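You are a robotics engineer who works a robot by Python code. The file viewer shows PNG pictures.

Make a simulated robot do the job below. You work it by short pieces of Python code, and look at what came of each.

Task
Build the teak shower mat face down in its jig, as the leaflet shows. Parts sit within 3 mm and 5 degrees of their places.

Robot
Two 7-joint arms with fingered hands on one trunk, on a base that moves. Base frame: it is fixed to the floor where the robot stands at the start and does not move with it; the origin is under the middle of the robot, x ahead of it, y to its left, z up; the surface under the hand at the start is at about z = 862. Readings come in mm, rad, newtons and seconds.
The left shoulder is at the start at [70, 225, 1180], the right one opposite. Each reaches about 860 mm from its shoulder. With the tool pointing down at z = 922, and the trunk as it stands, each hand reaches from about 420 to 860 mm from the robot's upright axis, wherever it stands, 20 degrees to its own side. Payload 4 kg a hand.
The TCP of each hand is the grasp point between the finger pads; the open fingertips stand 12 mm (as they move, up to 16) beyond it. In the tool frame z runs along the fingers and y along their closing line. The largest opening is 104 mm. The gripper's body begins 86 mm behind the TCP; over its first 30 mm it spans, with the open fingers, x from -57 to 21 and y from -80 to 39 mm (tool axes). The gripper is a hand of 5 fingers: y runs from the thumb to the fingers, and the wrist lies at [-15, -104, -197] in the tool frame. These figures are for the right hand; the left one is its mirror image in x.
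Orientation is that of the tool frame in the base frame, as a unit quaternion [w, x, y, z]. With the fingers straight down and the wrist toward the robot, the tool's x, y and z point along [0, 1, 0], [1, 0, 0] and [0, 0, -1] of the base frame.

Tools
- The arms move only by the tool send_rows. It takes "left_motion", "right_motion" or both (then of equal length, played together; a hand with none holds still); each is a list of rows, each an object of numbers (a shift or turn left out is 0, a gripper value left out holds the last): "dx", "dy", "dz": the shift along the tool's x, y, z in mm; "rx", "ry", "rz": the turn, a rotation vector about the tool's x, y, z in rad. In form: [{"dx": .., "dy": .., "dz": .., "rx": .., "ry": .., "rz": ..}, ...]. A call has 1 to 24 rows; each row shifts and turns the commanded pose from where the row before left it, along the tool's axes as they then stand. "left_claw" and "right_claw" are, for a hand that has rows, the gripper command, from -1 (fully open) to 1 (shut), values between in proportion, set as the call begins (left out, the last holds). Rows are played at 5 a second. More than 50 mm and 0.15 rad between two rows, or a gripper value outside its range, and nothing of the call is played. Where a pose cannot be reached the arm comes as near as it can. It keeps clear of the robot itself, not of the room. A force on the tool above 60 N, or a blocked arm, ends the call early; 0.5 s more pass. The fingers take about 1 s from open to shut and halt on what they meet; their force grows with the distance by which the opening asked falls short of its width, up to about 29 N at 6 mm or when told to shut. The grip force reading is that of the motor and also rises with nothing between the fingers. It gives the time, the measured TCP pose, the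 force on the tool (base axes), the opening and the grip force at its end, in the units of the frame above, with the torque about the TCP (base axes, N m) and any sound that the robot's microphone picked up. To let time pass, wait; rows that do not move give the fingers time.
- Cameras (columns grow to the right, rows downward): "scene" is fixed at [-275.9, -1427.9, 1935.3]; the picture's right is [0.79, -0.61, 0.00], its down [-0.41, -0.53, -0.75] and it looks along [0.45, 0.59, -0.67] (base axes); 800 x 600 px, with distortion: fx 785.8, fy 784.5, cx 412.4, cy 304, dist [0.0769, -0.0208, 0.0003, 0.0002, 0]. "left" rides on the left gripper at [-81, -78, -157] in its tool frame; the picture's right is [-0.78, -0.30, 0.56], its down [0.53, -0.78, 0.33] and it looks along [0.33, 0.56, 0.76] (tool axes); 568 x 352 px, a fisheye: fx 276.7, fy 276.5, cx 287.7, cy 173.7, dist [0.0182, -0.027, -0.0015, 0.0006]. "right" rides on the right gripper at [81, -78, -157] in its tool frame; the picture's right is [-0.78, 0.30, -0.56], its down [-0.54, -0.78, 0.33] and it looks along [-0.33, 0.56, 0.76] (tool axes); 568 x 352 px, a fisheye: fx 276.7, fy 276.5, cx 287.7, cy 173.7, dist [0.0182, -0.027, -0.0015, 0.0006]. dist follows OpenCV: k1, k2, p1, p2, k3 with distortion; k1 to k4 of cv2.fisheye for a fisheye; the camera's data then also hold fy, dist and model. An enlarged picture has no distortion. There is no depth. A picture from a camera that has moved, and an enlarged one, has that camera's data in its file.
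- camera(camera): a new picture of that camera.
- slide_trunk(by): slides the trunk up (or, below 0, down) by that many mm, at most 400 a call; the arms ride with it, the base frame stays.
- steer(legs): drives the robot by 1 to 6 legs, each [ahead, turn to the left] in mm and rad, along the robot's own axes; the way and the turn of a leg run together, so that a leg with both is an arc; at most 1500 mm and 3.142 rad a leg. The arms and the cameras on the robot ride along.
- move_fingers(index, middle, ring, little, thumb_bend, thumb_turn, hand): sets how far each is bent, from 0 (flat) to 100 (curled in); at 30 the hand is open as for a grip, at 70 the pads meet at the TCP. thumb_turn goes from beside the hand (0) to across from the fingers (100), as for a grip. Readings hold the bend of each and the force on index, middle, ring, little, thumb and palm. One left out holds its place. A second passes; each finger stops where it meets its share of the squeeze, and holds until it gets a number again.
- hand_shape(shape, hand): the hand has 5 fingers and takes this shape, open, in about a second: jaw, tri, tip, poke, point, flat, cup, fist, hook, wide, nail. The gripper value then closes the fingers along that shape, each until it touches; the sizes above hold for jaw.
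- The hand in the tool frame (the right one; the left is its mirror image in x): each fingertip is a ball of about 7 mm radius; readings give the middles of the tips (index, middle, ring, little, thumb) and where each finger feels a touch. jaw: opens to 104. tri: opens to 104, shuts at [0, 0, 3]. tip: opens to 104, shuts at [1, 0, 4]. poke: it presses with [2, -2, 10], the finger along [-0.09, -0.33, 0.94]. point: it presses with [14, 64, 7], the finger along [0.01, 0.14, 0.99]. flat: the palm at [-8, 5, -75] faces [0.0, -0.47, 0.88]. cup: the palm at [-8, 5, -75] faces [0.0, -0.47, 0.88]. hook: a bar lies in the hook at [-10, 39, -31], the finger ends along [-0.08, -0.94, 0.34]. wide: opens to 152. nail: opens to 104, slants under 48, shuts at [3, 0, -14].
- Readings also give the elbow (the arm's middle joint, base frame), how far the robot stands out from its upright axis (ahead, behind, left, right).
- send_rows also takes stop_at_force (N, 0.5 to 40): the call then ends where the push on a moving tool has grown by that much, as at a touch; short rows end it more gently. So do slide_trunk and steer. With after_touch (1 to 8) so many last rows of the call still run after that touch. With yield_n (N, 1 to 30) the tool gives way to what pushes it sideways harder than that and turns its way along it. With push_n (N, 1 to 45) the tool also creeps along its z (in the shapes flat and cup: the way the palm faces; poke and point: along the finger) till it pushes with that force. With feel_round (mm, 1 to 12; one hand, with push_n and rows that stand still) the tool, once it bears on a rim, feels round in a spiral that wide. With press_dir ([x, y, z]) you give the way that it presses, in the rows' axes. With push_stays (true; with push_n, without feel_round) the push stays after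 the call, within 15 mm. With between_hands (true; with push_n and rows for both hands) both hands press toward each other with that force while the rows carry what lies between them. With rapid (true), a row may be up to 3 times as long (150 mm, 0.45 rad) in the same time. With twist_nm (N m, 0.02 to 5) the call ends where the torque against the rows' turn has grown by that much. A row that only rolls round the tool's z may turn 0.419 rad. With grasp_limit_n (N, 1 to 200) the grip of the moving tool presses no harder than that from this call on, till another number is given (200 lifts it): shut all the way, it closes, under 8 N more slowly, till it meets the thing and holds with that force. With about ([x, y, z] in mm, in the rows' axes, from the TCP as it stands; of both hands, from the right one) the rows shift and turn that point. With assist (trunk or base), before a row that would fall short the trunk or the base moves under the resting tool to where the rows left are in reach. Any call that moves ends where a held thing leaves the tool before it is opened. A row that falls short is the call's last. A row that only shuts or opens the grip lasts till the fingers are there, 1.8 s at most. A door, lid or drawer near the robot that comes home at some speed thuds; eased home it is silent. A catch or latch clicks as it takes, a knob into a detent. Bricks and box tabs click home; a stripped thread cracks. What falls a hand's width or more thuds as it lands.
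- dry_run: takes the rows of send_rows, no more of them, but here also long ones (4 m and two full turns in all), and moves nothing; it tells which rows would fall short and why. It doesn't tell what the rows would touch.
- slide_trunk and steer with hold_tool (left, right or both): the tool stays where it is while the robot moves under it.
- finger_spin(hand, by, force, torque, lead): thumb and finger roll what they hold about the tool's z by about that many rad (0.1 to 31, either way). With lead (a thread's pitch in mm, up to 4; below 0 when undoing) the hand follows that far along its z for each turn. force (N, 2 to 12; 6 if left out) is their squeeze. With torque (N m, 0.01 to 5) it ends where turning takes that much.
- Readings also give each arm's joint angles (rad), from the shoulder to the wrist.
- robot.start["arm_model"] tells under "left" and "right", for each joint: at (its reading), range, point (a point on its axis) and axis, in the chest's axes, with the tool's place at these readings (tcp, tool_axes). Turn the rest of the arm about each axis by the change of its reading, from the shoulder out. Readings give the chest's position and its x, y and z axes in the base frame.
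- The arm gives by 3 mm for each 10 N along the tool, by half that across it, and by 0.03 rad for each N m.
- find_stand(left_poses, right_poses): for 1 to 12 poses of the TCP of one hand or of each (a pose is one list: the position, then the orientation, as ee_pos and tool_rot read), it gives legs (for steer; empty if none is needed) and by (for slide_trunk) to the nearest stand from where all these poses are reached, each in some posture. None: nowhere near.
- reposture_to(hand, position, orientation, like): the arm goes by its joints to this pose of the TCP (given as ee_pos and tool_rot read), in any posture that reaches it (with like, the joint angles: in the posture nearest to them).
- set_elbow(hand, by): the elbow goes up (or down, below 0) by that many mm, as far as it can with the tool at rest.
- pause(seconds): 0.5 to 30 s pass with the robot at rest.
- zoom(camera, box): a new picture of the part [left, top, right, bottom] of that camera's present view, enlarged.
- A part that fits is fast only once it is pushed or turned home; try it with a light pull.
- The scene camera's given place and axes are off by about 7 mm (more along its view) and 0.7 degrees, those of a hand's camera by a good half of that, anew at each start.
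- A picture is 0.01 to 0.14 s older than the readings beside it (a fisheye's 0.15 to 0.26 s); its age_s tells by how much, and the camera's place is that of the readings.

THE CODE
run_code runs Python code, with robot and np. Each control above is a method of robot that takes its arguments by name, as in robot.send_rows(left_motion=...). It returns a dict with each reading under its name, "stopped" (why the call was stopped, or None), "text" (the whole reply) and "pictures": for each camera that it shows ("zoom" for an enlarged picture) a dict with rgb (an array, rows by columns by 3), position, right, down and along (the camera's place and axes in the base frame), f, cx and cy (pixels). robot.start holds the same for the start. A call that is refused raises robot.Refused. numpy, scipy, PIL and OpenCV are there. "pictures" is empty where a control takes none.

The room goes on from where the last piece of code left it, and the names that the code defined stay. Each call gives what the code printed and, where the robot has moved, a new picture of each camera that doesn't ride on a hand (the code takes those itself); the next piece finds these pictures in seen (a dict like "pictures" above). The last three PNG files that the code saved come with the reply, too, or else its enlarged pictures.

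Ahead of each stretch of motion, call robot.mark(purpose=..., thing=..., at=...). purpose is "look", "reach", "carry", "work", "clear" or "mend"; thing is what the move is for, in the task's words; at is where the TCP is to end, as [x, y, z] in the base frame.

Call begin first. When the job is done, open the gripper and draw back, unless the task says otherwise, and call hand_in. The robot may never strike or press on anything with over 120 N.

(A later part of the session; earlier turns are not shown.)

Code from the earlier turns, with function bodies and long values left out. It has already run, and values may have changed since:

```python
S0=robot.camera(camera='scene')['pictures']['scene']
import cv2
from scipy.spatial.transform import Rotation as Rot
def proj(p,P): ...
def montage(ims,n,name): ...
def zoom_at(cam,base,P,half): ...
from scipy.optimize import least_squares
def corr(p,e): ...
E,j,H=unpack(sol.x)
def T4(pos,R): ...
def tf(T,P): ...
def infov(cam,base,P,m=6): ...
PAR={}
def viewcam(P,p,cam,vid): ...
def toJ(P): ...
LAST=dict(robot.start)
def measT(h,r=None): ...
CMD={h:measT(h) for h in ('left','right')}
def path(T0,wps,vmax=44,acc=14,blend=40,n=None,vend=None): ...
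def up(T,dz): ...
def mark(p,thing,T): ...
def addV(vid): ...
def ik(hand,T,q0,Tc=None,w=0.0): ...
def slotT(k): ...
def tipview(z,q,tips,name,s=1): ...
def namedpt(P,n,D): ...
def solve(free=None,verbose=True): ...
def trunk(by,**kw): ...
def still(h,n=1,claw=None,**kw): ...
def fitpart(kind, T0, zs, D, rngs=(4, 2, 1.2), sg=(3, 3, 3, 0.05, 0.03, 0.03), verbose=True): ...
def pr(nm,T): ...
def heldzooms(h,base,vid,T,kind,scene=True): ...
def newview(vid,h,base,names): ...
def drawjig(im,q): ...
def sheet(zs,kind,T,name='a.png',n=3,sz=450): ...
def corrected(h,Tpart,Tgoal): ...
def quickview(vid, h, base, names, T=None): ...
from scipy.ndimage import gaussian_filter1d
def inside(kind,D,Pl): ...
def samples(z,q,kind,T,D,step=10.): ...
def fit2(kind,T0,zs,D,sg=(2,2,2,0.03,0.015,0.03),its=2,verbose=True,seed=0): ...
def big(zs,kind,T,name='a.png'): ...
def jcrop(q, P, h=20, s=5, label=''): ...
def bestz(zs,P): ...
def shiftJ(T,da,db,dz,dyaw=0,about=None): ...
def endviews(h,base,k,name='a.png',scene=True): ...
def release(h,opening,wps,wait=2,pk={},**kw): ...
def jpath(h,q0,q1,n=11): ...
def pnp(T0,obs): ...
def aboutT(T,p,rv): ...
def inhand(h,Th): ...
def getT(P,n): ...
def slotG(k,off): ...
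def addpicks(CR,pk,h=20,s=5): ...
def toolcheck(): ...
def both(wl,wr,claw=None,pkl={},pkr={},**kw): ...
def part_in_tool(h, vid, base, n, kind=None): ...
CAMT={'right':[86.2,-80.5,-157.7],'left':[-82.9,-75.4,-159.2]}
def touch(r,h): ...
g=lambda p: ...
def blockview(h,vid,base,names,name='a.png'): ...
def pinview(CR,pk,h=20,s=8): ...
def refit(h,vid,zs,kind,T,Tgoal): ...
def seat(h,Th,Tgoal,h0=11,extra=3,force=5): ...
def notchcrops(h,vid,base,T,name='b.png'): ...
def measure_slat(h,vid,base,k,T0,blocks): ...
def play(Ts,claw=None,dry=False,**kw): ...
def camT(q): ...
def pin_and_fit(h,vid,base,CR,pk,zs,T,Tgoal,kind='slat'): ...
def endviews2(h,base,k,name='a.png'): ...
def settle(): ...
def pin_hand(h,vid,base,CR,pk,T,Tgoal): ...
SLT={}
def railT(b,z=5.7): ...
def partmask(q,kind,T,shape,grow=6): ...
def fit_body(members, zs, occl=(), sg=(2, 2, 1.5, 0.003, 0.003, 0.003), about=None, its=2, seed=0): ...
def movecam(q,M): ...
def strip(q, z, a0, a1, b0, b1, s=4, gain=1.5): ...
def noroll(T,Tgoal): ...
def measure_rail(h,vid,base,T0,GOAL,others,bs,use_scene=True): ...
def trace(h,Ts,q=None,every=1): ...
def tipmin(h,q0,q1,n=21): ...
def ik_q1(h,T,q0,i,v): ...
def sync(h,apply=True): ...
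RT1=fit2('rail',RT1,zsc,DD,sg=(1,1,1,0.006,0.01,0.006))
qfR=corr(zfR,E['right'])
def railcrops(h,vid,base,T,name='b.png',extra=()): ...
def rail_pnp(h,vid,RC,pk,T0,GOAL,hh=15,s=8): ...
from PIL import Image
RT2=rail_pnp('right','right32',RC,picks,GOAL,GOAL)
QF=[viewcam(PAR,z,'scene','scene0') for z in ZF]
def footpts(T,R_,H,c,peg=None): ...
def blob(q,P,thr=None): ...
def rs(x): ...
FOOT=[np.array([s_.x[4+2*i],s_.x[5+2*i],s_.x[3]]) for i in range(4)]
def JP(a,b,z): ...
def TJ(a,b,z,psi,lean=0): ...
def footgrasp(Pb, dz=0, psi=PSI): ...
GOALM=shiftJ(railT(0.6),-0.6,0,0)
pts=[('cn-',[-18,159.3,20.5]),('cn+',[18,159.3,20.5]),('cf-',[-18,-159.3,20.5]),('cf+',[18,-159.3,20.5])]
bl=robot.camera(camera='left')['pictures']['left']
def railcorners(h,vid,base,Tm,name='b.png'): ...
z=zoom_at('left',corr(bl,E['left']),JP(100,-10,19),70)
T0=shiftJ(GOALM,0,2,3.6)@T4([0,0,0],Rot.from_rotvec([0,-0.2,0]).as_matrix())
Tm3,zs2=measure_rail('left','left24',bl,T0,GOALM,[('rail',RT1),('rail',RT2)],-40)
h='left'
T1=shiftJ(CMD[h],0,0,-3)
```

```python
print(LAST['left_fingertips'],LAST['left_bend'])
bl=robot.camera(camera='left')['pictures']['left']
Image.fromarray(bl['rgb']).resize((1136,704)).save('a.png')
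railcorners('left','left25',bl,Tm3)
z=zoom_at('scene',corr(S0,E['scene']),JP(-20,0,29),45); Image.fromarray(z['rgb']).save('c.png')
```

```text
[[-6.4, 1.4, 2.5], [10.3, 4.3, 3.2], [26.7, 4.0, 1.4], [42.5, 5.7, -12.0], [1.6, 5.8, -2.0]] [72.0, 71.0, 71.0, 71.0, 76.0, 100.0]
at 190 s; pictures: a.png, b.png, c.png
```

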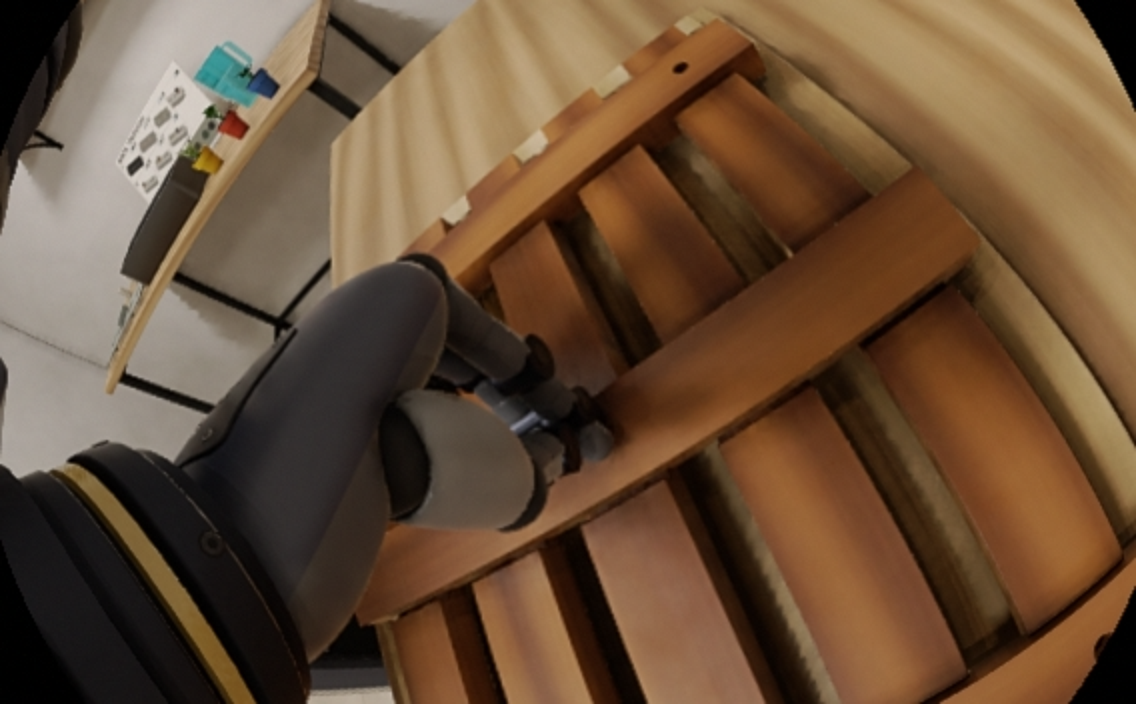

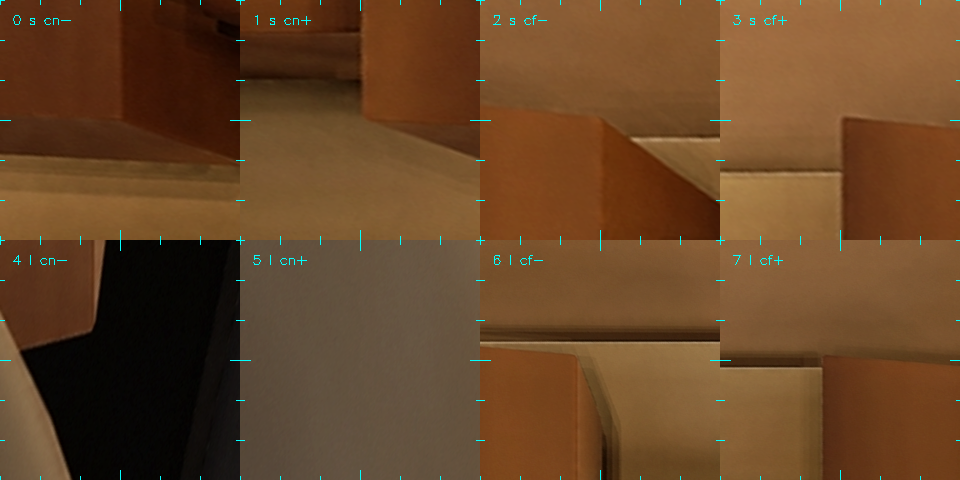

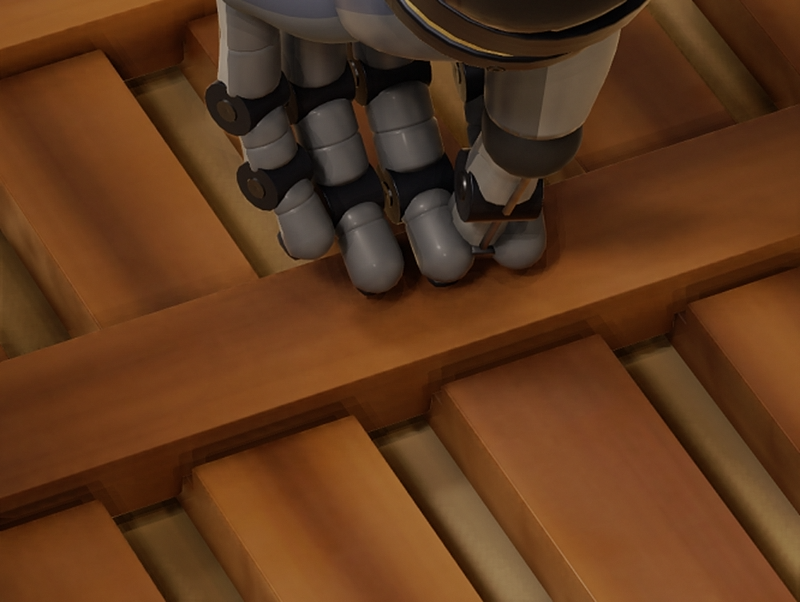

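```python
h='left'
CMD[h]=up(CMD[h],-8); sync(h); print(toJ(CMD[h][:3,3]))
def atJ(T,a=None,b=None,z=None):
    p=toJ(T[:3,3]).copy()
    for i,v in enumerate((a,b,z)):
        if v is not None: p[i]=v
    return T4(JP(*p),T[:3,:3])
T=CMD[h]
mark('mend','middle rail',atJ(T,b=-10,z=35))
Ts=[atJ(T,z=50),atJ(T,z=52),atJ(T,z=52),atJ(T,z=48),atJ(T,z=40),atJ(T,b=-3,z=35.5)]
r=play({h:Ts},{h:1-52/52})
print(LAST['left_fingertips'])
```

```text
sync left [-1.104  0.499 -1.576]
[ 0.781 -1.731 40.528]
left t 191.7 pos [385.4, -391.3, 897.0] J [ 0.5 -3.3 35.5] off [-0.4 -0.3  0. ] [0.002 0.002 0.003] F [-0.8, -0.1, -0.4] M [0.01, 0.01, 0.03] open 51.6 grip 0.0 ff [0.0, 0.1, 0.1, 0.1, 0.0, 0.1]
  >> ["left joints allow a turn about the tool's z of: [2.967, -0.349]"]
[[-6.4, 34.0, 3.1], [10.3, 32.9, 4.3], [28.3, 33.1, -0.1], [41.9, 36.1, -11.6], [0.6, -33.9, 3.2]]
at 192 s; pictures: scene
```

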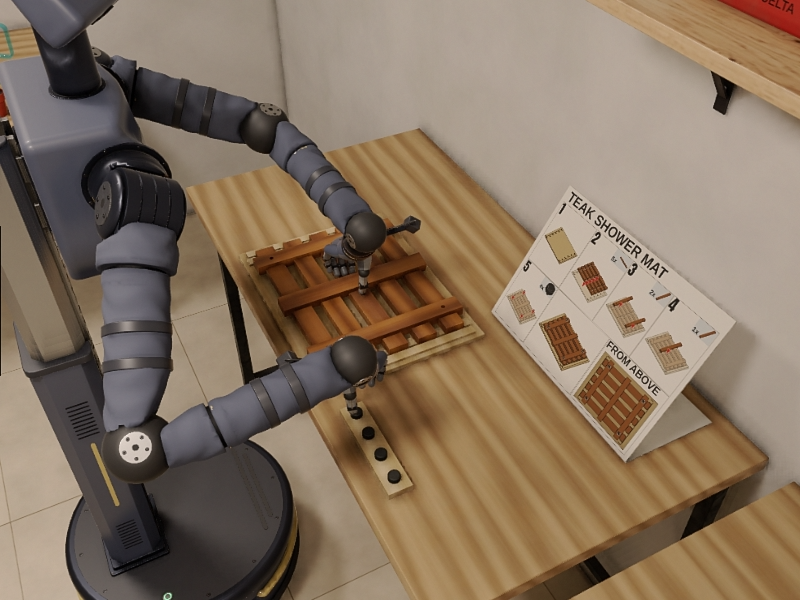

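```python
T=CMD[h]
Ts=[atJ(T,b=b,z=34) for b in (-5.5,-7.5,-9,-10.5)]
r=play({h:Ts+[Ts[-1]]},stop_at_force=4)
print(LAST.get('left_touch'))
bl=robot.camera(camera='left')['pictures']['left']
Image.fromarray(bl['rgb']).resize((1136,704)).save('a.png')
railcorners('left','left26',bl,GOALM)
```

```text
left t 193.2 pos [385.2, -397.8, 895.4] J [ 1.3 -9.8 33.9] off [ 0.7  0.6 -0.1] [ 0.004 -0.     0.003] F [0.8, 1.1, 0.5] M [-0.01, 0.02, 0.04] open 52.9 grip 0.1 ff [1.0, 0.6, 0.0, 0.0, 0.1, 0.1]
  >> ["left joints allow a turn about the tool's z of: [2.967, 0.0]"]
[[-6.4, 27.9, 6.1], [11.3, 27.3, 5.8], None, None, None]
at 193 s; pictures: scene, a.png, b.png
```

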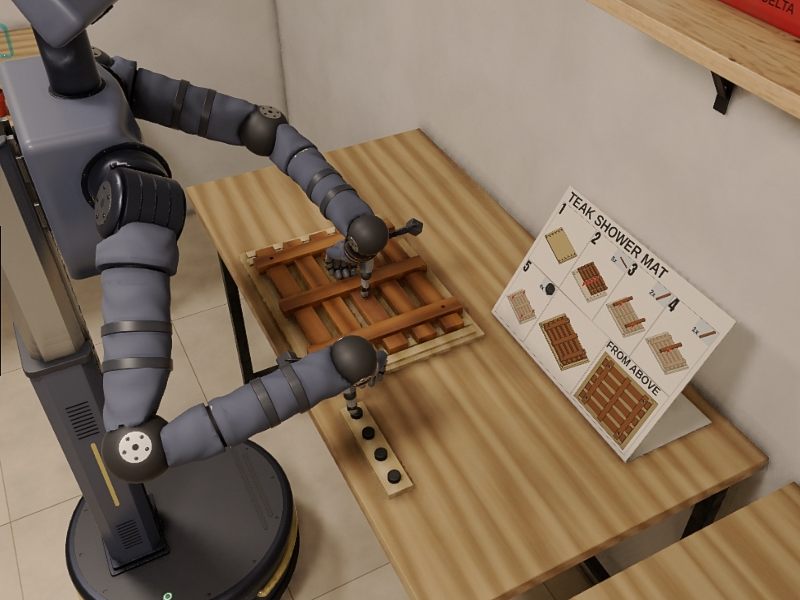

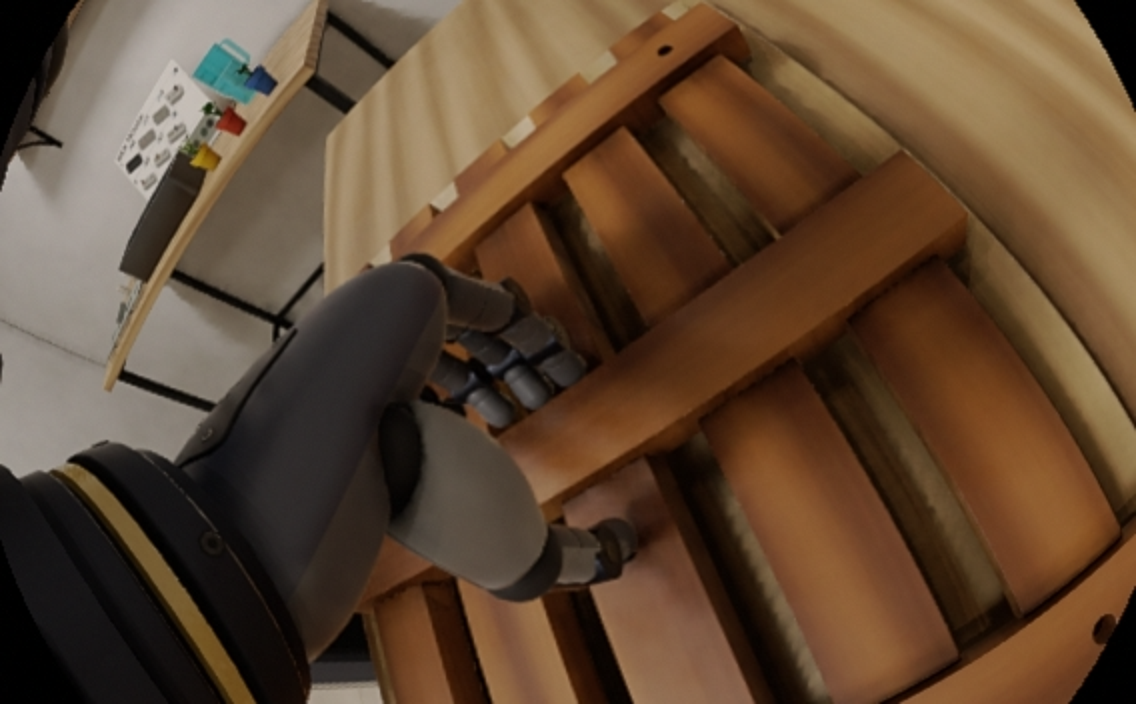

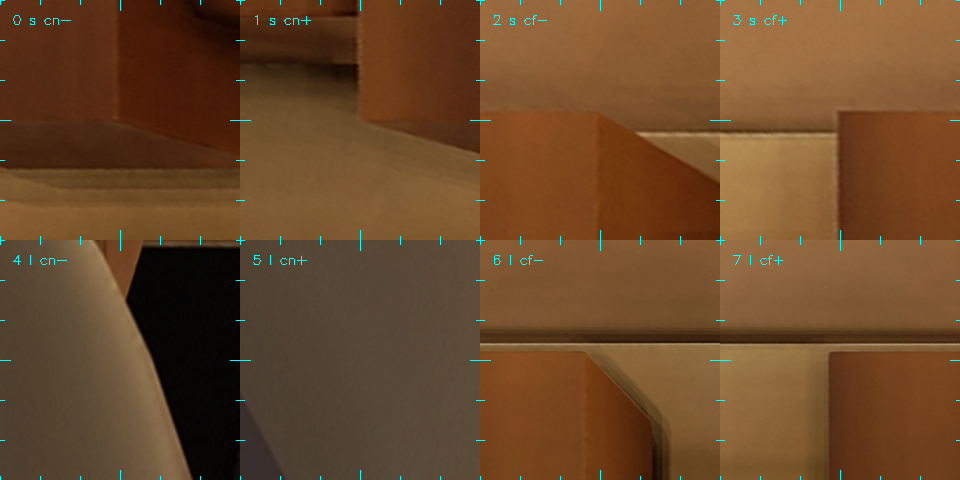

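```python
FR,FH,FC=11.0,11.0,2.0
def handcam(h,z):
    q=corr(z,E[h]); q['position']=tf(measT(h),CAMT[h]); return q
def footoverlay(q,T,name=None,scale=1,peg=None):
    im=np.clip(q['rgb'].astype(float)*1.0,0,255); im=(255*(im/255)**0.7).astype(np.uint8); im=cv2.resize(im,None,fx=scale,fy=scale,interpolation=cv2.INTER_CUBIC)
    P=footpts(T,FR,FH,FC)
    for u,v in proj(q,P)[::3]: cv2.circle(im,(int(round((u+.5)*scale-.5)),int(round((v+.5)*scale-.5))),1,(0,255,255),-1)
    if name: Image.fromarray(im).save(name)
    return im
br=robot.camera(camera='right')['pictures']['right']
Image.fromarray(br['rgb']).resize((1136,704)).save('a.png')
FOOT=[np.r_[P[:2],863.0] for P in FOOT]
q0=handcam('right',br); ims=[]; ZR=[]
for i in range(4):
    P=FOOT[i]+[0,0,8]
    if not infov('right',q0,P): print('not',i); continue
    z=zoom_at('right',q0,P,40); q=handcam('right',z); ZR.append((i,q)); ims.append(footoverlay(q,T4(FOOT[i],np.eye(3))))
montage(ims,2,'b.png')
```

```text
not 2
not 3
at 193 s; pictures: a.png, b.png
```

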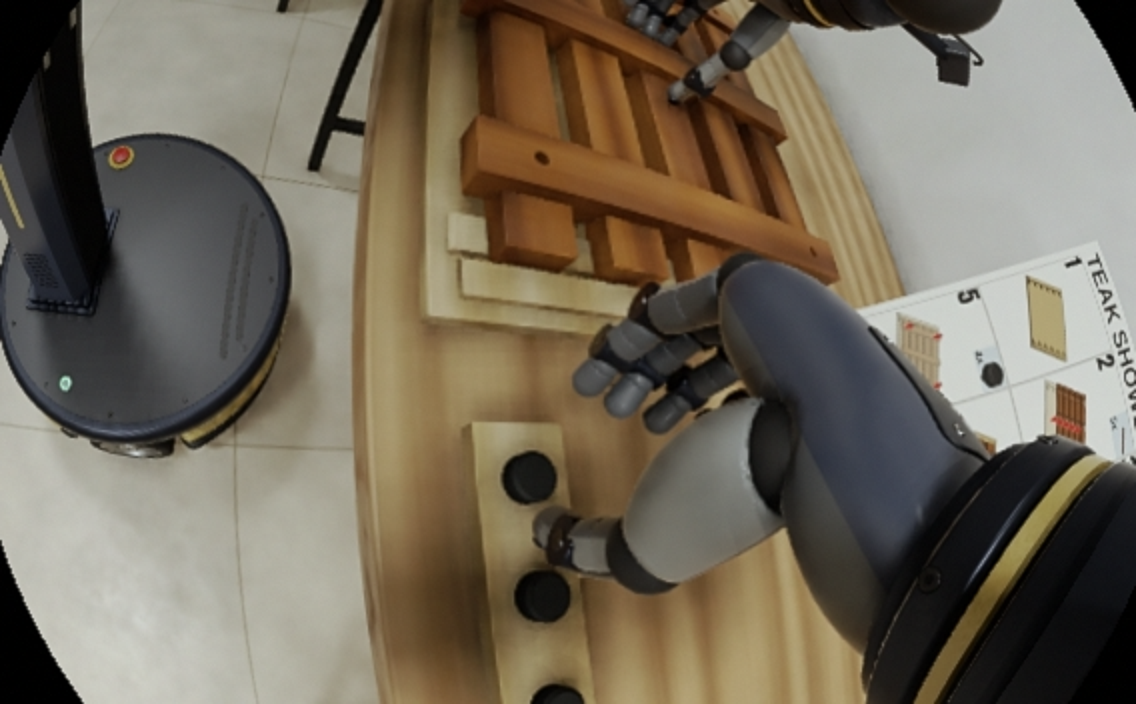

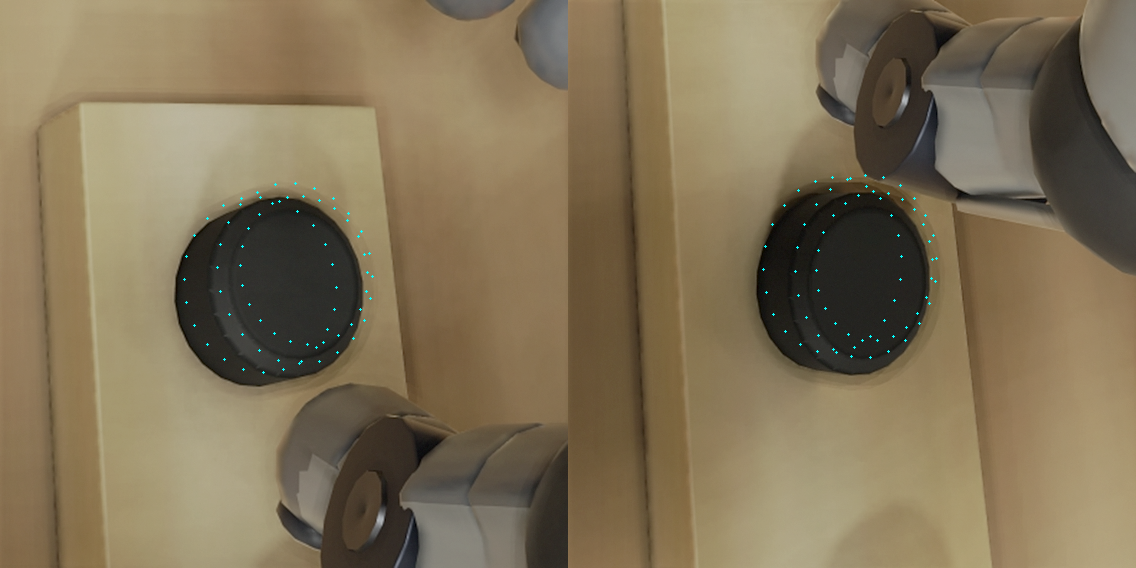

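```python
from scipy.ndimage import map_coordinates
def sil_edges(q,T,n=48,rng=3.0,pts=None):
    # silhouette points of a dark convex thing near the model's outline: strongest dark->light step along the outward normal
    P=footpts(T,FR,FH,FC) if pts is None else pts; uv=proj(q,P); sc=q['f']/np.linalg.norm(T[:3,3]-q['position'])
    g=cv2.GaussianBlur(q['rgb'][...,0].astype(np.float32),(0,0),1.0); g=np.log(g+15); out=[]
    for a in np.arange(n)*2*np.pi/n:
        d=np.array([np.cos(a),np.sin(a)]); s=uv@d; w=np.exp((s-s.max())/0.4); p=(uv*w[:,None]).sum(0)/w.sum()
        t=np.arange(-rng*sc,rng*sc,0.25); v=map_coordinates(g,[p[1]+t*d[1],p[0]+t*d[0]],order=1,mode='nearest'); dv=np.gradient(gaussian_filter1d(v,3))*4
        k=dv.argmax(); out.append((d,p+t[k]*d,dv[k]))
    return out
def fitfoot(views,T0,sg=(3,3,3,0.001,0.001),its=3,mask=None,verbose=True):
    sg=np.array(sg,float); x=np.zeros(5); mk=lambda x:T4(T0[:3,3]+x[:3],T0[:3,:3]@Rot.from_rotvec([x[3],x[4],0]).as_matrix())
    for it in range(its):
        Ed=[sil_edges(q,mk(x),rng=3.5 if it==0 else 1.2) for q in views]
        def rs(x):
            r=[]
            for q,ed in zip(views,Ed):
                uv=proj(q,footpts(mk(x),FR,FH,FC)); sc=q['f']/np.linalg.norm(T0[:3,3]-q['position'])
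                r+=[((uv@d).max()-p@d)/sc/0.15*min(1,s/0.1) for d,p,s in ed]
            return np.r_[r,x/sg]
        s_=least_squares(rs,x,loss='cauchy',x_scale=sg); x=s_.x
    if verbose: print('foot fit',x,'median res %.2f'%(np.median(np.abs(s_.fun))*0.15))
    return mk(x)
Tf=[]
for i,q in ZR:
    Tf.append(fitfoot([q],T4(FOOT[i],np.eye(3)),sg=(3,3,0.01,0.001,0.001))); fitfoot([q],T4(FOOT[i],np.eye(3)),sg=(3,3,10,0.001,0.001))
print(np.linalg.norm(Tf[0][:3,3]-Tf[1][:3,3]))
for i in range(4):
    fitfoot([QF[i]]+([qfR] if i else []),T4(FOOT[i],np.eye(3)),sg=(3,3,3 if i else 0.01,0.001,0.001))
montage([footoverlay(q,T) for (i,q),T in zip(ZR,Tf)],2,'b.png')
print(np.linalg.inv(measT('right'))@Tf[0])
```

```text
foot fit [-1.712 -1.339 -0.001 -0.     0.   ] median res 0.13
foot fit [-0.369 -1.295 -2.447  0.     0.   ] median res 0.03
foot fit [-1.617 -1.508 -0.     0.     0.   ] median res 0.09
foot fit [-0.783 -1.936 -1.554  0.     0.   ] median res 0.04
49.962905868229015
foot fit [-0.584 -0.913 -0.    -0.     0.   ] median res 0.13
foot fit [-0.438  0.101 -1.286 -0.    -0.   ] median res 0.18
foot fit [-0.538 -0.173 -0.872  0.    -0.   ] median res 0.13
foot fit [-0.683 -0.511 -0.413 -0.    -0.   ] median res 0.12
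[[-0.774  0.633 -0.003 -2.223]
 [ 0.633  0.774 -0.001 -1.921]
 [ 0.001 -0.003 -1.    49.009]
 [ 0.     0.     0.     1.   ]]
at 193 s; pictures: b.png
```

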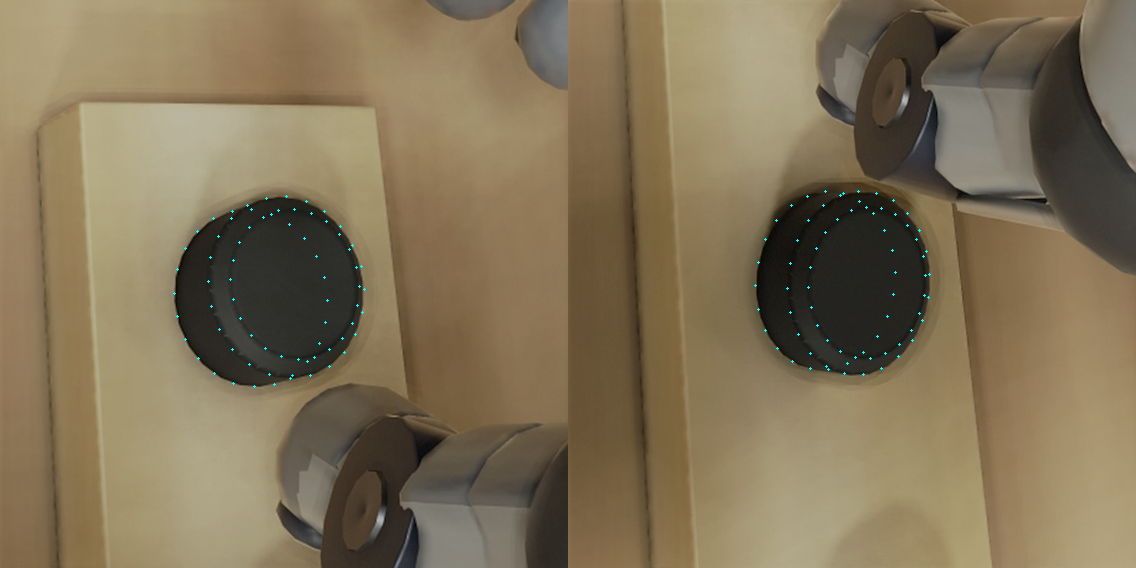

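```python
T=CMD['left']
Tl=[atJ(T,b=-8,z=34.5),atJ(T,b=-5.5,z=38),atJ(T,b=-3.5,z=43),atJ(T,b=-2.5,z=46),atJ(T,b=-2.5,z=47),atJ(T,b=-2.5,z=47)]
pin=(np.linalg.inv(measT('right'))@Tf[0])[:3,3]
G0=CMD['right']@T4(pin-[-2.7,0,13.0],np.eye(3))
Tr=path(CMD['right'],[G0],n=6)
mark('reach','foot',G0)
r=play({'left':Tl,'right':Tr})
br=robot.camera(camera='right')['pictures']['right']
q0=handcam('right',br); z=zoom_at('right',q0,FOOT[0]+[0,0,8],50); q=handcam('right',z)
Tg=fitfoot([q],Tf[0],sg=(2,2,0.01,0.001,0.001)); print(np.linalg.inv(measT('right'))@Tg)
footoverlay(q,Tg,'a.png')
```

```text
left t 194.7 pos [386.6, -390.2, 909.1] J [ 1.5 -2.  47.6] off [0.8 0.3 0.6] [ 0.002 -0.     0.003] F [0.5, -0.4, 0.6] M [0.02, 0.02, -0.04] open 51.6 grip 0.1 ff [0.1, 0.1, 0.0, 0.0, 0.0, 0.0]
right t 194.7 pos [198.7, -662.0, 875.7] J [-139.1 -301.    14.2] off [1.  0.1 1.4] [-0.001 -0.002  0.004] F [-0.3, -0.6, 0.3] M [0.0, -0.04, 0.0] open 43.8 grip 0.2 ff [0.0, 0.8, 0.0, 0.0, 0.0, 0.1]
  >> ["left joints allow a turn about the tool's z of: [2.967, -0.524]", "right joints allow a turn about the tool's z of: [1.92, -2.793]"]
foot fit [-0.497  0.295 -0.001 -0.     0.   ] median res 0.23
[[-0.774  0.633 -0.002 -1.43 ]
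 [ 0.633  0.774  0.001 -1.048]
 [ 0.002 -0.001 -1.    12.704]
 [ 0.     0.     0.     1.   ]]
at 195 s; pictures: scene, a.png
```

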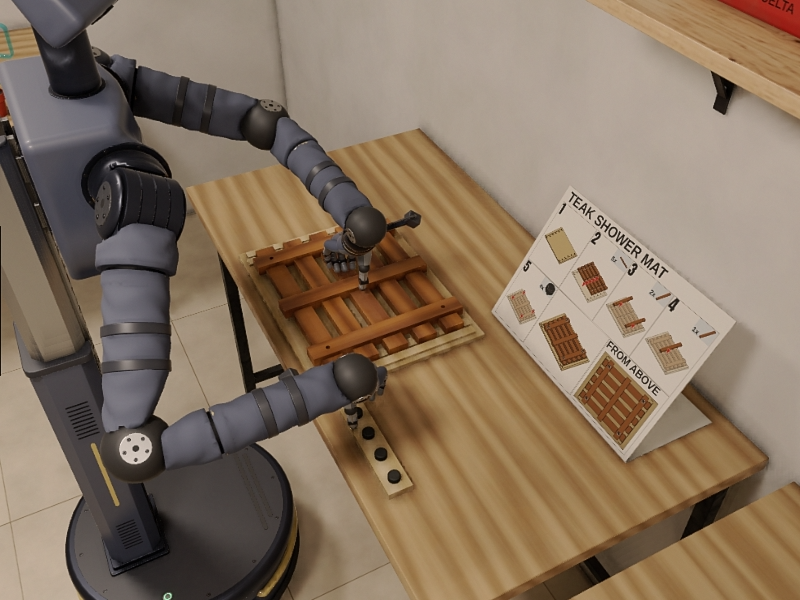

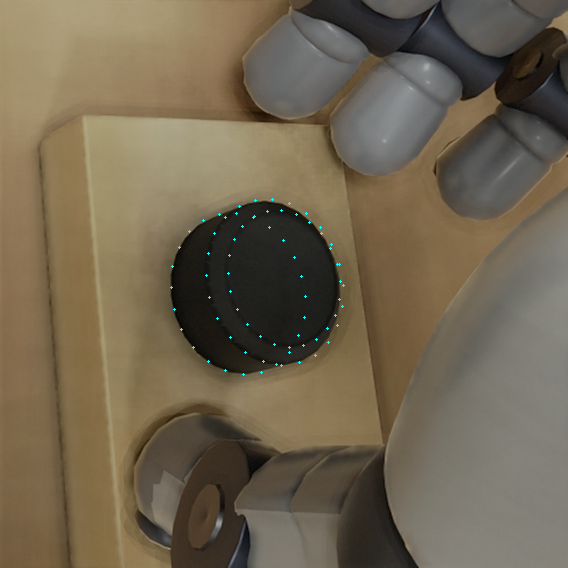

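```python
G1=CMD['right']@T4([0.7,-0.6,-1.0],np.eye(3))
r=play({'left':[CMD['left']]*5,'right':[G1]*5},{'left':1,'right':1})
print(LAST['right_fingertips'],LAST.get('right_touch'),LAST['left_fingertips'])
z=zoom_at('right',q0,FOOT[0]+[0,0,8],50); q=handcam('right',z)
Tg=fitfoot([q],Tg,sg=(2,2,0.01,0.001,0.001)); print(np.linalg.inv(measT('right'))@Tg)
footoverlay(q,Tg,'a.png')
```

```text
left t 196.2 pos [386.7, -391.2, 909.4] J [ 1.7 -3.  47.9] off [ 0.9 -0.7  0.9] [ 0.002 -0.     0.003] F [0.1, 0.1, 0.7] M [0.01, 0.03, 0.03] open 20.5 grip 0.0 ff [0.1, 0.1, 0.0, 0.1, 0.1, 0.0]
right t 196.2 pos [197.6, -661.3, 875.7] J [-140.3 -300.5   14.2] off [0.8 0.9 0.4] [-0.003 -0.001  0.004] F [-0.2, -0.2, 0.8] M [0.0, 0.0, -0.02] open 15.7 grip 0.2 ff [0.6, 0.6, 0.0, 0.0, 1.4, 0.0]
  >> ["left joints allow a turn about the tool's z of: [2.967, -0.524]", "right joints allow a turn about the tool's z of: [1.92, -2.793]"]
[[6.5, 14.0, 3.5], [-11.4, 14.8, 4.3], [-27.5, 13.6, 0.2], [-43.3, 9.9, -12.7], [-0.1, -17.9, 2.8]] [[2.3, 9.0, 3.9], [-7.5, 8.8, 4.3], None, None, [-0.1, -13.7, 5.4]] [[-6.6, 16.1, 3.3], [11.7, 14.7, 3.9], [27.7, 14.0, 0.6], [42.0, 16.0, -12.2], [0.0, -20.4, 2.6]]
foot fit [-0.72   0.057 -0.001 -0.     0.   ] median res 0.06
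[[-0.774  0.633 -0.003 -2.123]
 [ 0.633  0.774 -0.001 -1.282]
 [ 0.001 -0.003 -1.    12.709]
 [ 0.     0.     0.     1.   ]]
at 196 s; pictures: scene, a.png
```

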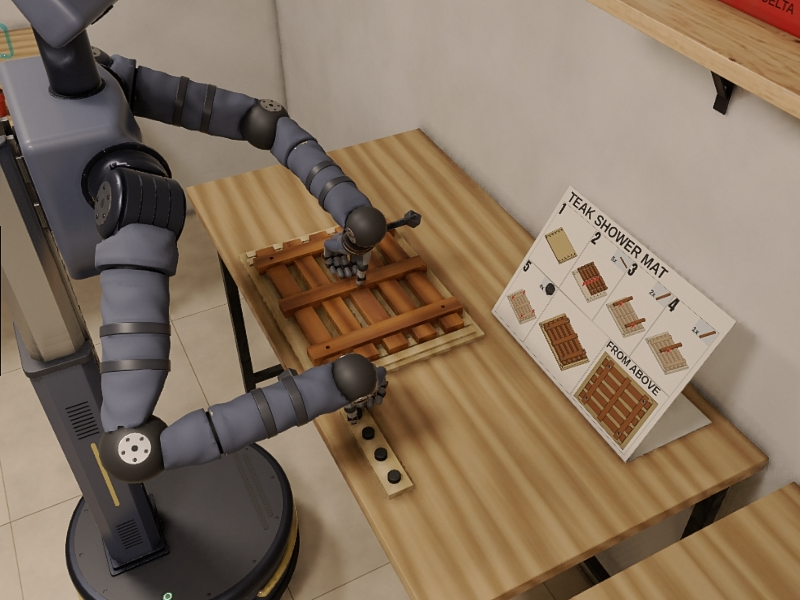

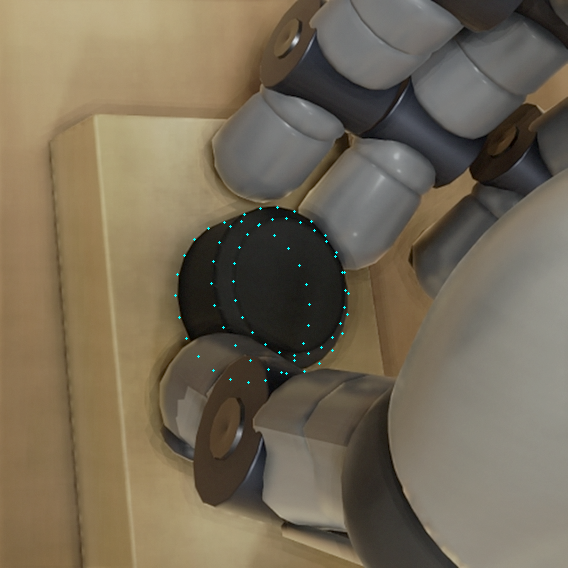

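```python
mark('work','middle rail',up(CMD['left'],-9))
r=still('left',8,push_n=25)
print(LAST['right_fingertips'],LAST.get('right_touch'),LAST['right_finger forces'],LAST['right_contact_force'],LAST['right_opening'],LAST['left_fingertips'])
bl=robot.camera(camera='left')['pictures']['left']
railcorners('left','left27',bl,GOALM)
z=zoom_at('right',q0,FOOT[0]+[0,0,8],50); q=handcam('right',z)
Tg=fitfoot([q],Tg,sg=(2,2,0.01,0.001,0.001)); print(np.linalg.inv(measT('right'))@Tg)
footoverlay(q,Tg,'a.png')
```

```text
left t 198.4 pos [384.7, -392.8, 901.0] J [ 0.  -4.9 39.5] off [-1.1 -2.3 -7.5] [-0.001 -0.008 -0.002] F [-2.5, -3.6, 25.0] M [-0.01, -0.06, -0.02] open 0.0 grip 28.8 ff [0.0, 0.1, 0.0, 0.1, 0.0, 0.0]
  >> ["left joints allow a turn about the tool's z of: [3.316, -0.175]"]
[[6.9, 9.7, 3.7], [-12.9, 14.9, 4.5], [-28.4, 6.8, -0.1], [-42.4, 9.0, -11.8], [-1.2, -12.3, 0.6]] [[4.7, 9.1, 3.0], [-10.6, 11.4, 4.6], None, None, [-1.9, -7.9, 2.3]] [10.2, 12.2, 0.0, 0.1, 19.1, 0.0] [0.4, 0.8, 0.4] 9.7 [[-8.1, 2.0, 2.2], [8.2, 0.0, 2.0], [28.1, 3.2, 0.2], [41.5, 5.0, -11.0], [0.0, -0.7, 0.5]]
foot fit [ 2.015 -0.941 -0.     0.     0.   ] median res 0.22
[[-0.774  0.633 -0.004 -5.276]
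 [ 0.633  0.774  0.001  0.836]
 [ 0.004 -0.001 -1.    12.923]
 [ 0.     0.     0.     1.   ]]
at 198 s; pictures: scene, b.png, a.png
```

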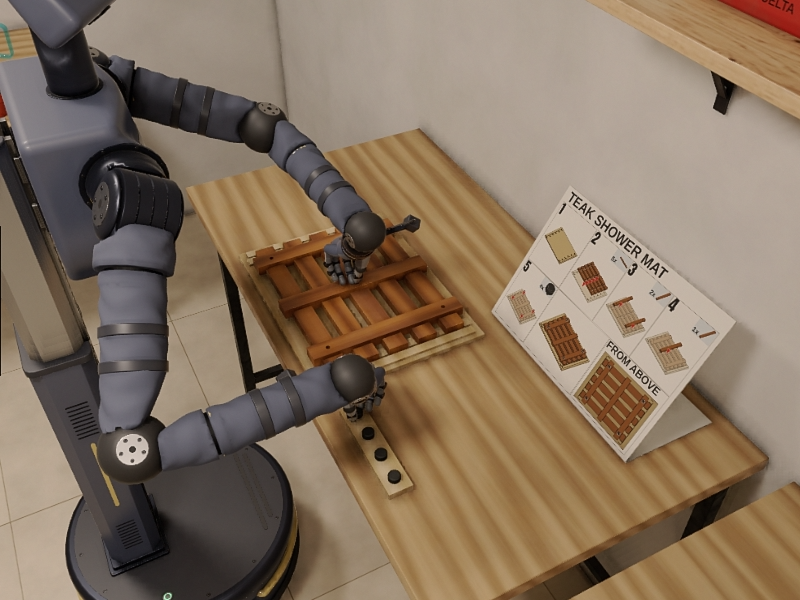

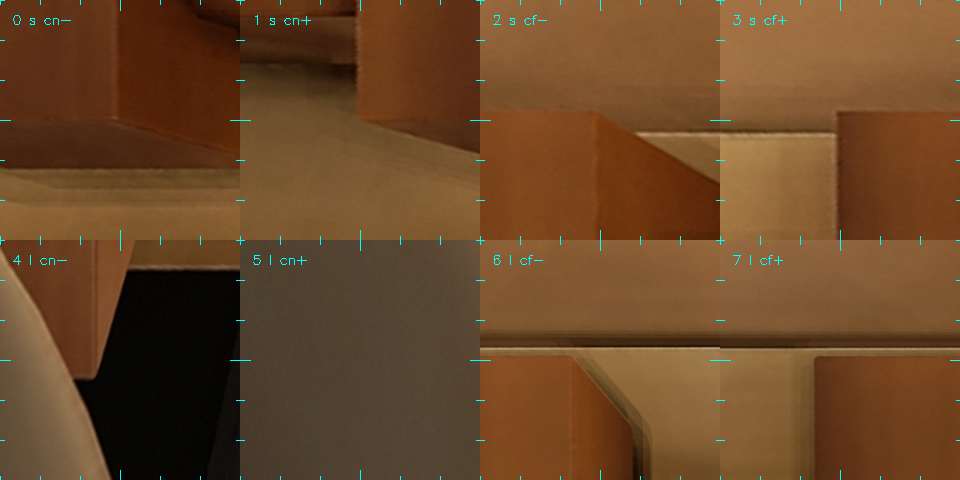

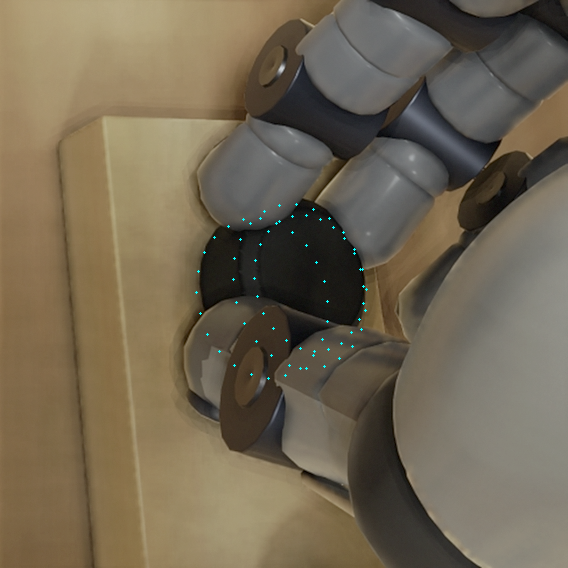

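```python
h='left'
CMD[h]=up(CMD[h],-18); sync(h); print(toJ(CMD[h][:3,3]))
HOLE={'FL':tf(RT1,[0,-123.7,20.5]),'NL':tf(RT1,[0,123.7,20.5]),'FR':tf(RT2,[0,-123.7,20.5]),'NR':tf(RT2,[0,123.7,20.5])}
for k in HOLE: print(k,toJ(HOLE[k]))
T0=CMD[h]
for tgt in ((-60,420,130,0),(-60,420,130,-30),(-60,420,130,-60),(0,430,110,-45)):
    Ts=path(T0,[atJ(T0,z=115),TJ(*tgt)],vmax=44,blend=45); print(tgt,len(Ts)); trace(h,Ts,every=4)
```

```text
sync left [ 0.223  0.253 -1.312]
[ 0.96  -2.213 27.688]
FL [123.185 149.933  26.964]
NL [-124.212  150.871   26.11 ]
FR [ 123.895 -148.983   26.499]
NR [-123.504 -149.499   26.918]
(-60, 420, 130, 0) 17
[ 1.22 -0.3  -1.76  1.01 -1.96  1.96 -0.24] 0.0 [-94. 185. 310.]
[ 1.49 -0.1  -1.81  1.47 -1.76  1.97 -0.21] 0.0 [-57. 250. 388.]
[ 1.63  0.39 -1.99  2.14 -2.05  1.78 -0.51] 0.0 [-69. 410. 431.]
[ 1.87  1.09 -2.34  2.47 -2.55  1.33 -1.2 ] 0.0 [-217.  589.  455.]
[ 1.98  1.68 -2.34  2.4  -2.42  0.95 -2.12] 0.0 [-392.  635.  398.]
(-60, 420, 130, -30) 21
[ 1.22 -0.3  -1.76  1.01 -1.96  1.96 -0.24] 0.0 [-94. 185. 310.]
[ 1.48 -0.14 -1.81  1.42 -1.76  1.97 -0.23] 0.0 [-60. 238. 387.]
[ 1.61  0.24 -1.95  2.01 -2.    1.79 -0.5 ] 0.0 [-57. 363. 425.]
[ 1.78  0.72 -2.21  2.39 -2.42  1.45 -0.96] 0.0 [-124.  507.  462.]
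[ 2.09  1.42 -2.52  2.42 -2.48  0.85 -2.  ] 0.0 [-317.  629.  435.]
[ 0.7   1.7  -1.11  2.25 -1.85  0.55 -2.98] 0.0 [-389.  634.  445.]
(-60, 420, 130, -60) 25
[ 1.22 -0.3  -1.76  1.01 -1.96  1.96 -0.24] 0.0 [-94. 185. 310.]
[ 1.48 -0.16 -1.81  1.38 -1.76  1.97 -0.24] 0.0 [-62. 230. 386.]
[ 1.6   0.16 -1.93  1.93 -1.98  1.8  -0.5 ] 0.0 [-53. 335. 422.]
[ 1.74  0.53 -2.14  2.31 -2.34  1.5  -0.89] 0.0 [-90. 455. 459.]
[ 1.97  1.04 -2.46  2.43 -2.61  0.94 -1.56] 0.0 [-209.  581.  475.]
[ 2.16  1.5  -2.55  2.27 -1.91  0.62 -2.98] 12.3 [-341.  633.  425.]
[ 2.07  1.4  -2.55  2.29 -2.08  0.59 -2.98] 99.4 [-313.  628.  436.]
(0, 430, 110, -45) 23
[ 1.22 -0.3  -1.76  1.01 -1.96  1.96 -0.24] 0.0 [-94. 185. 310.]
[ 1.48 -0.15 -1.81  1.38 -1.77  1.96 -0.25] 0.0 [-61. 234. 386.]
[ 1.6   0.21 -1.95  1.91 -2.01  1.76 -0.55] 0.0 [-55. 351. 422.]
[ 1.75  0.62 -2.18  2.24 -2.39  1.4  -0.99] 0.0 [-105.  482.  457.]
[ 1.98  1.1  -2.49  2.26 -2.54  0.78 -1.72] 0.0 [-227.  592.  469.]
[ 2.08  1.37 -2.55  2.08 -1.88  0.48 -2.98] 30.6 [-305.  625.  442.]
[ 2.06  1.37 -2.55  2.08 -1.94  0.47 -2.98] 54.2 [-302.  625.  441.]
at 198 s; pictures: scene
```

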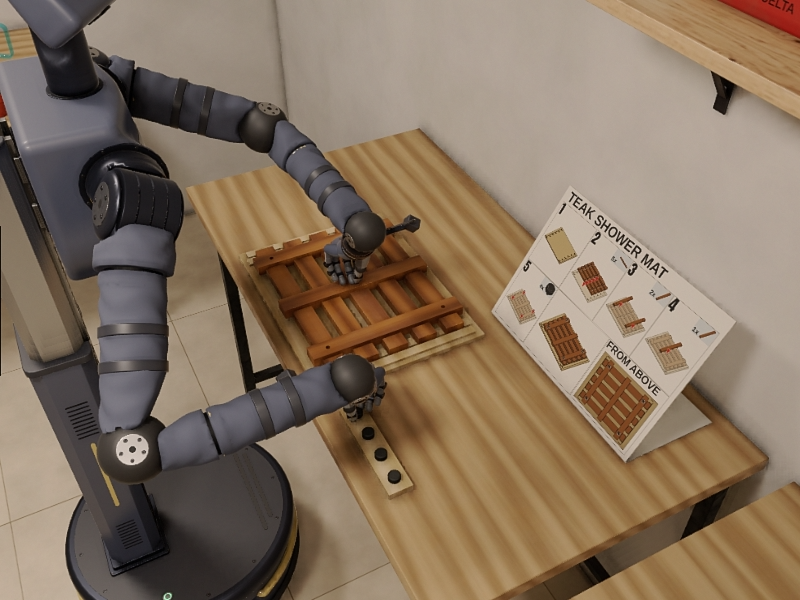

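```python
T0=CMD['left']; R0=CMD['right']
Tl=path(T0,[atJ(T0,z=100)],n=5)
Tr=[up(R0,d) for d in (4,11,19,27,32)]
mark('carry','foot',T4(HOLE['FL']+[0,0,13],np.eye(3)))
r=play({'left':Tl,'right':Tr})
print(LAST['right_fingertips'],LAST.get('right_touch'))
br=robot.camera(camera='right')['pictures']['right']; q0=handcam('right',br)
Pf=tf(measT('right'),[-3,0,13])
z=zoom_at('right',q0,Pf,50); Image.fromarray(z['rgb']).save('a.png')
z=zoom_at('scene',corr(S0,E['scene']),Pf,40); Image.fromarray(z['rgb']).save('b.png')
```

```text
left t 199.9 pos [385.5, -390.6, 962.7] J [  0.5  -2.6 101.2] off [-0.6 -0.3  1.2] [ 0.002 -0.     0.001] F [-0.4, -0.3, -0.4] M [-0.04, 0.01, -0.02] open 0.0 grip 29.1 ff [0.0, 0.0, 0.1, 0.0, 0.0, 0.0]
right t 199.9 pos [197.5, -661.5, 907.5] J [-140.4 -300.7   46. ] off [0.7 0.7 0.2] [-0.003 -0.001  0.004] F [-0.6, 0.4, -0.6] M [0.04, 0.02, -0.02] open 10.7 grip 20.3 ff [12.7, 14.1, 0.1, 0.0, 17.6, 0.1]
  >> ["left joints allow a turn about the tool's z of: [2.967, -3.316]", "right joints allow a turn about the tool's z of: [2.269, -2.793]"]
[[6.9, 9.7, 3.7], [-11.2, 14.5, 3.6], [-28.4, 6.8, -0.1], [-42.4, 9.0, -11.8], [-0.2, -12.9, 2.3]] [[2.1, 8.0, 3.4], [-10.3, 10.9, 3.6], None, None, [-0.8, -9.1, 3.6]]
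at 200 s; pictures: scene, a.png, b.png
```

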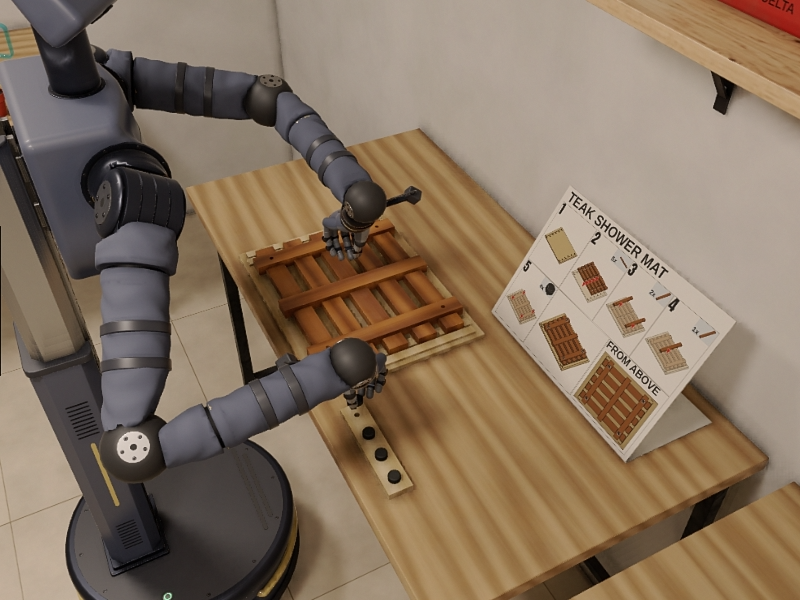

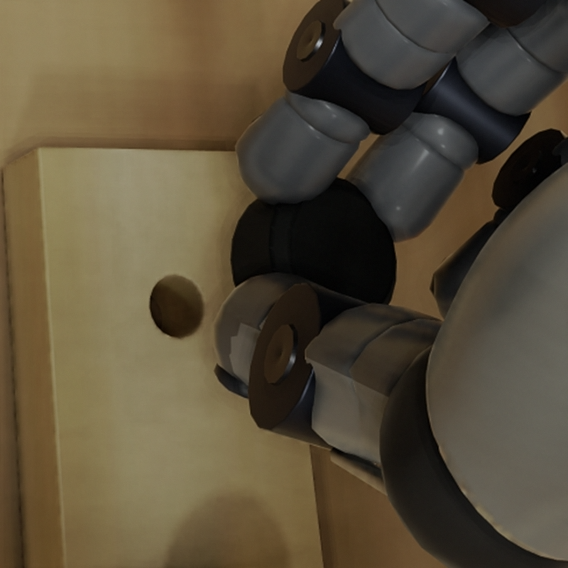

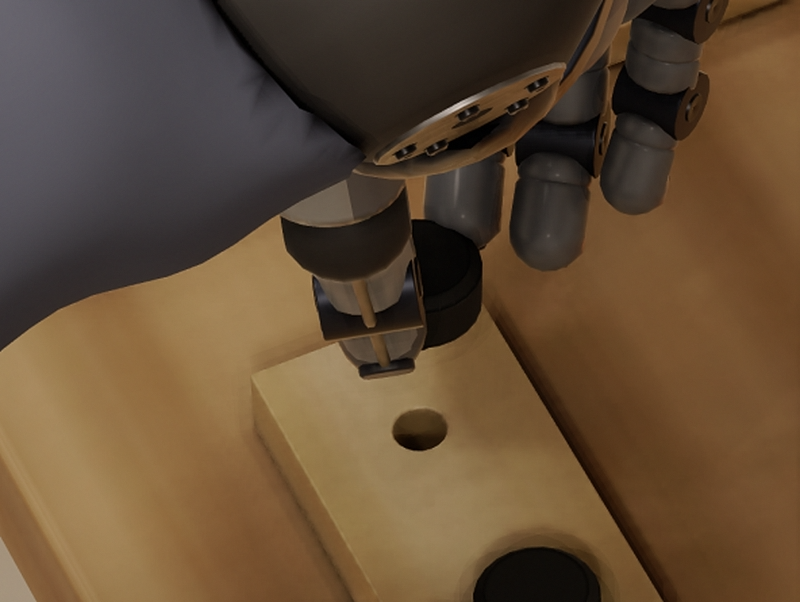

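```python
def gam(rgb,g=0.5,lo=0,hi=140): return (255*np.clip((cv2.GaussianBlur(rgb.astype(np.float32),(0,0),1.0)-lo)/(hi-lo),0,1)**g).astype(np.uint8)
def fcrop(q,T,half=17,size=600,draw=True,g=0.6):
    c=tf(T,[0,0,5]); sc=q['f']/np.linalg.norm(c-q['position']); u,v=proj(q,c); k=size/(2*half*sc)
    M=np.array([[k,0,size/2-k*u],[0,k,size/2-k*v]]); im=cv2.warpAffine(gam(q['rgb'],g,0,110),M,(size,size),flags=cv2.INTER_CUBIC)
    if draw:
        for p in (proj(q,footpts(T,FR,FH,FC))[::3]@M[:,:2].T+M[:,2]): cv2.circle(im,(int(round(p[0])),int(round(p[1]))),1,(0,255,255),-1)
    return im,M
zr=zoom_at('right',q0,Pf,40); qr=handcam('right',zr)
zs_=zoom_at('scene',corr(S0,E['scene']),Pf,30); qs=viewcam(PAR,zs_,'scene','scene0')
Tin0=T4([-5,0.8,12.9],np.diag([1,-1,-1.]))
Tf0=measT('right')@Tin0
a,Ma=fcrop(qr,Tf0); b,Mb=fcrop(qs,Tf0)
montage([a,b],2,'a.png')
```

```text
at 200 s; pictures: a.png
```

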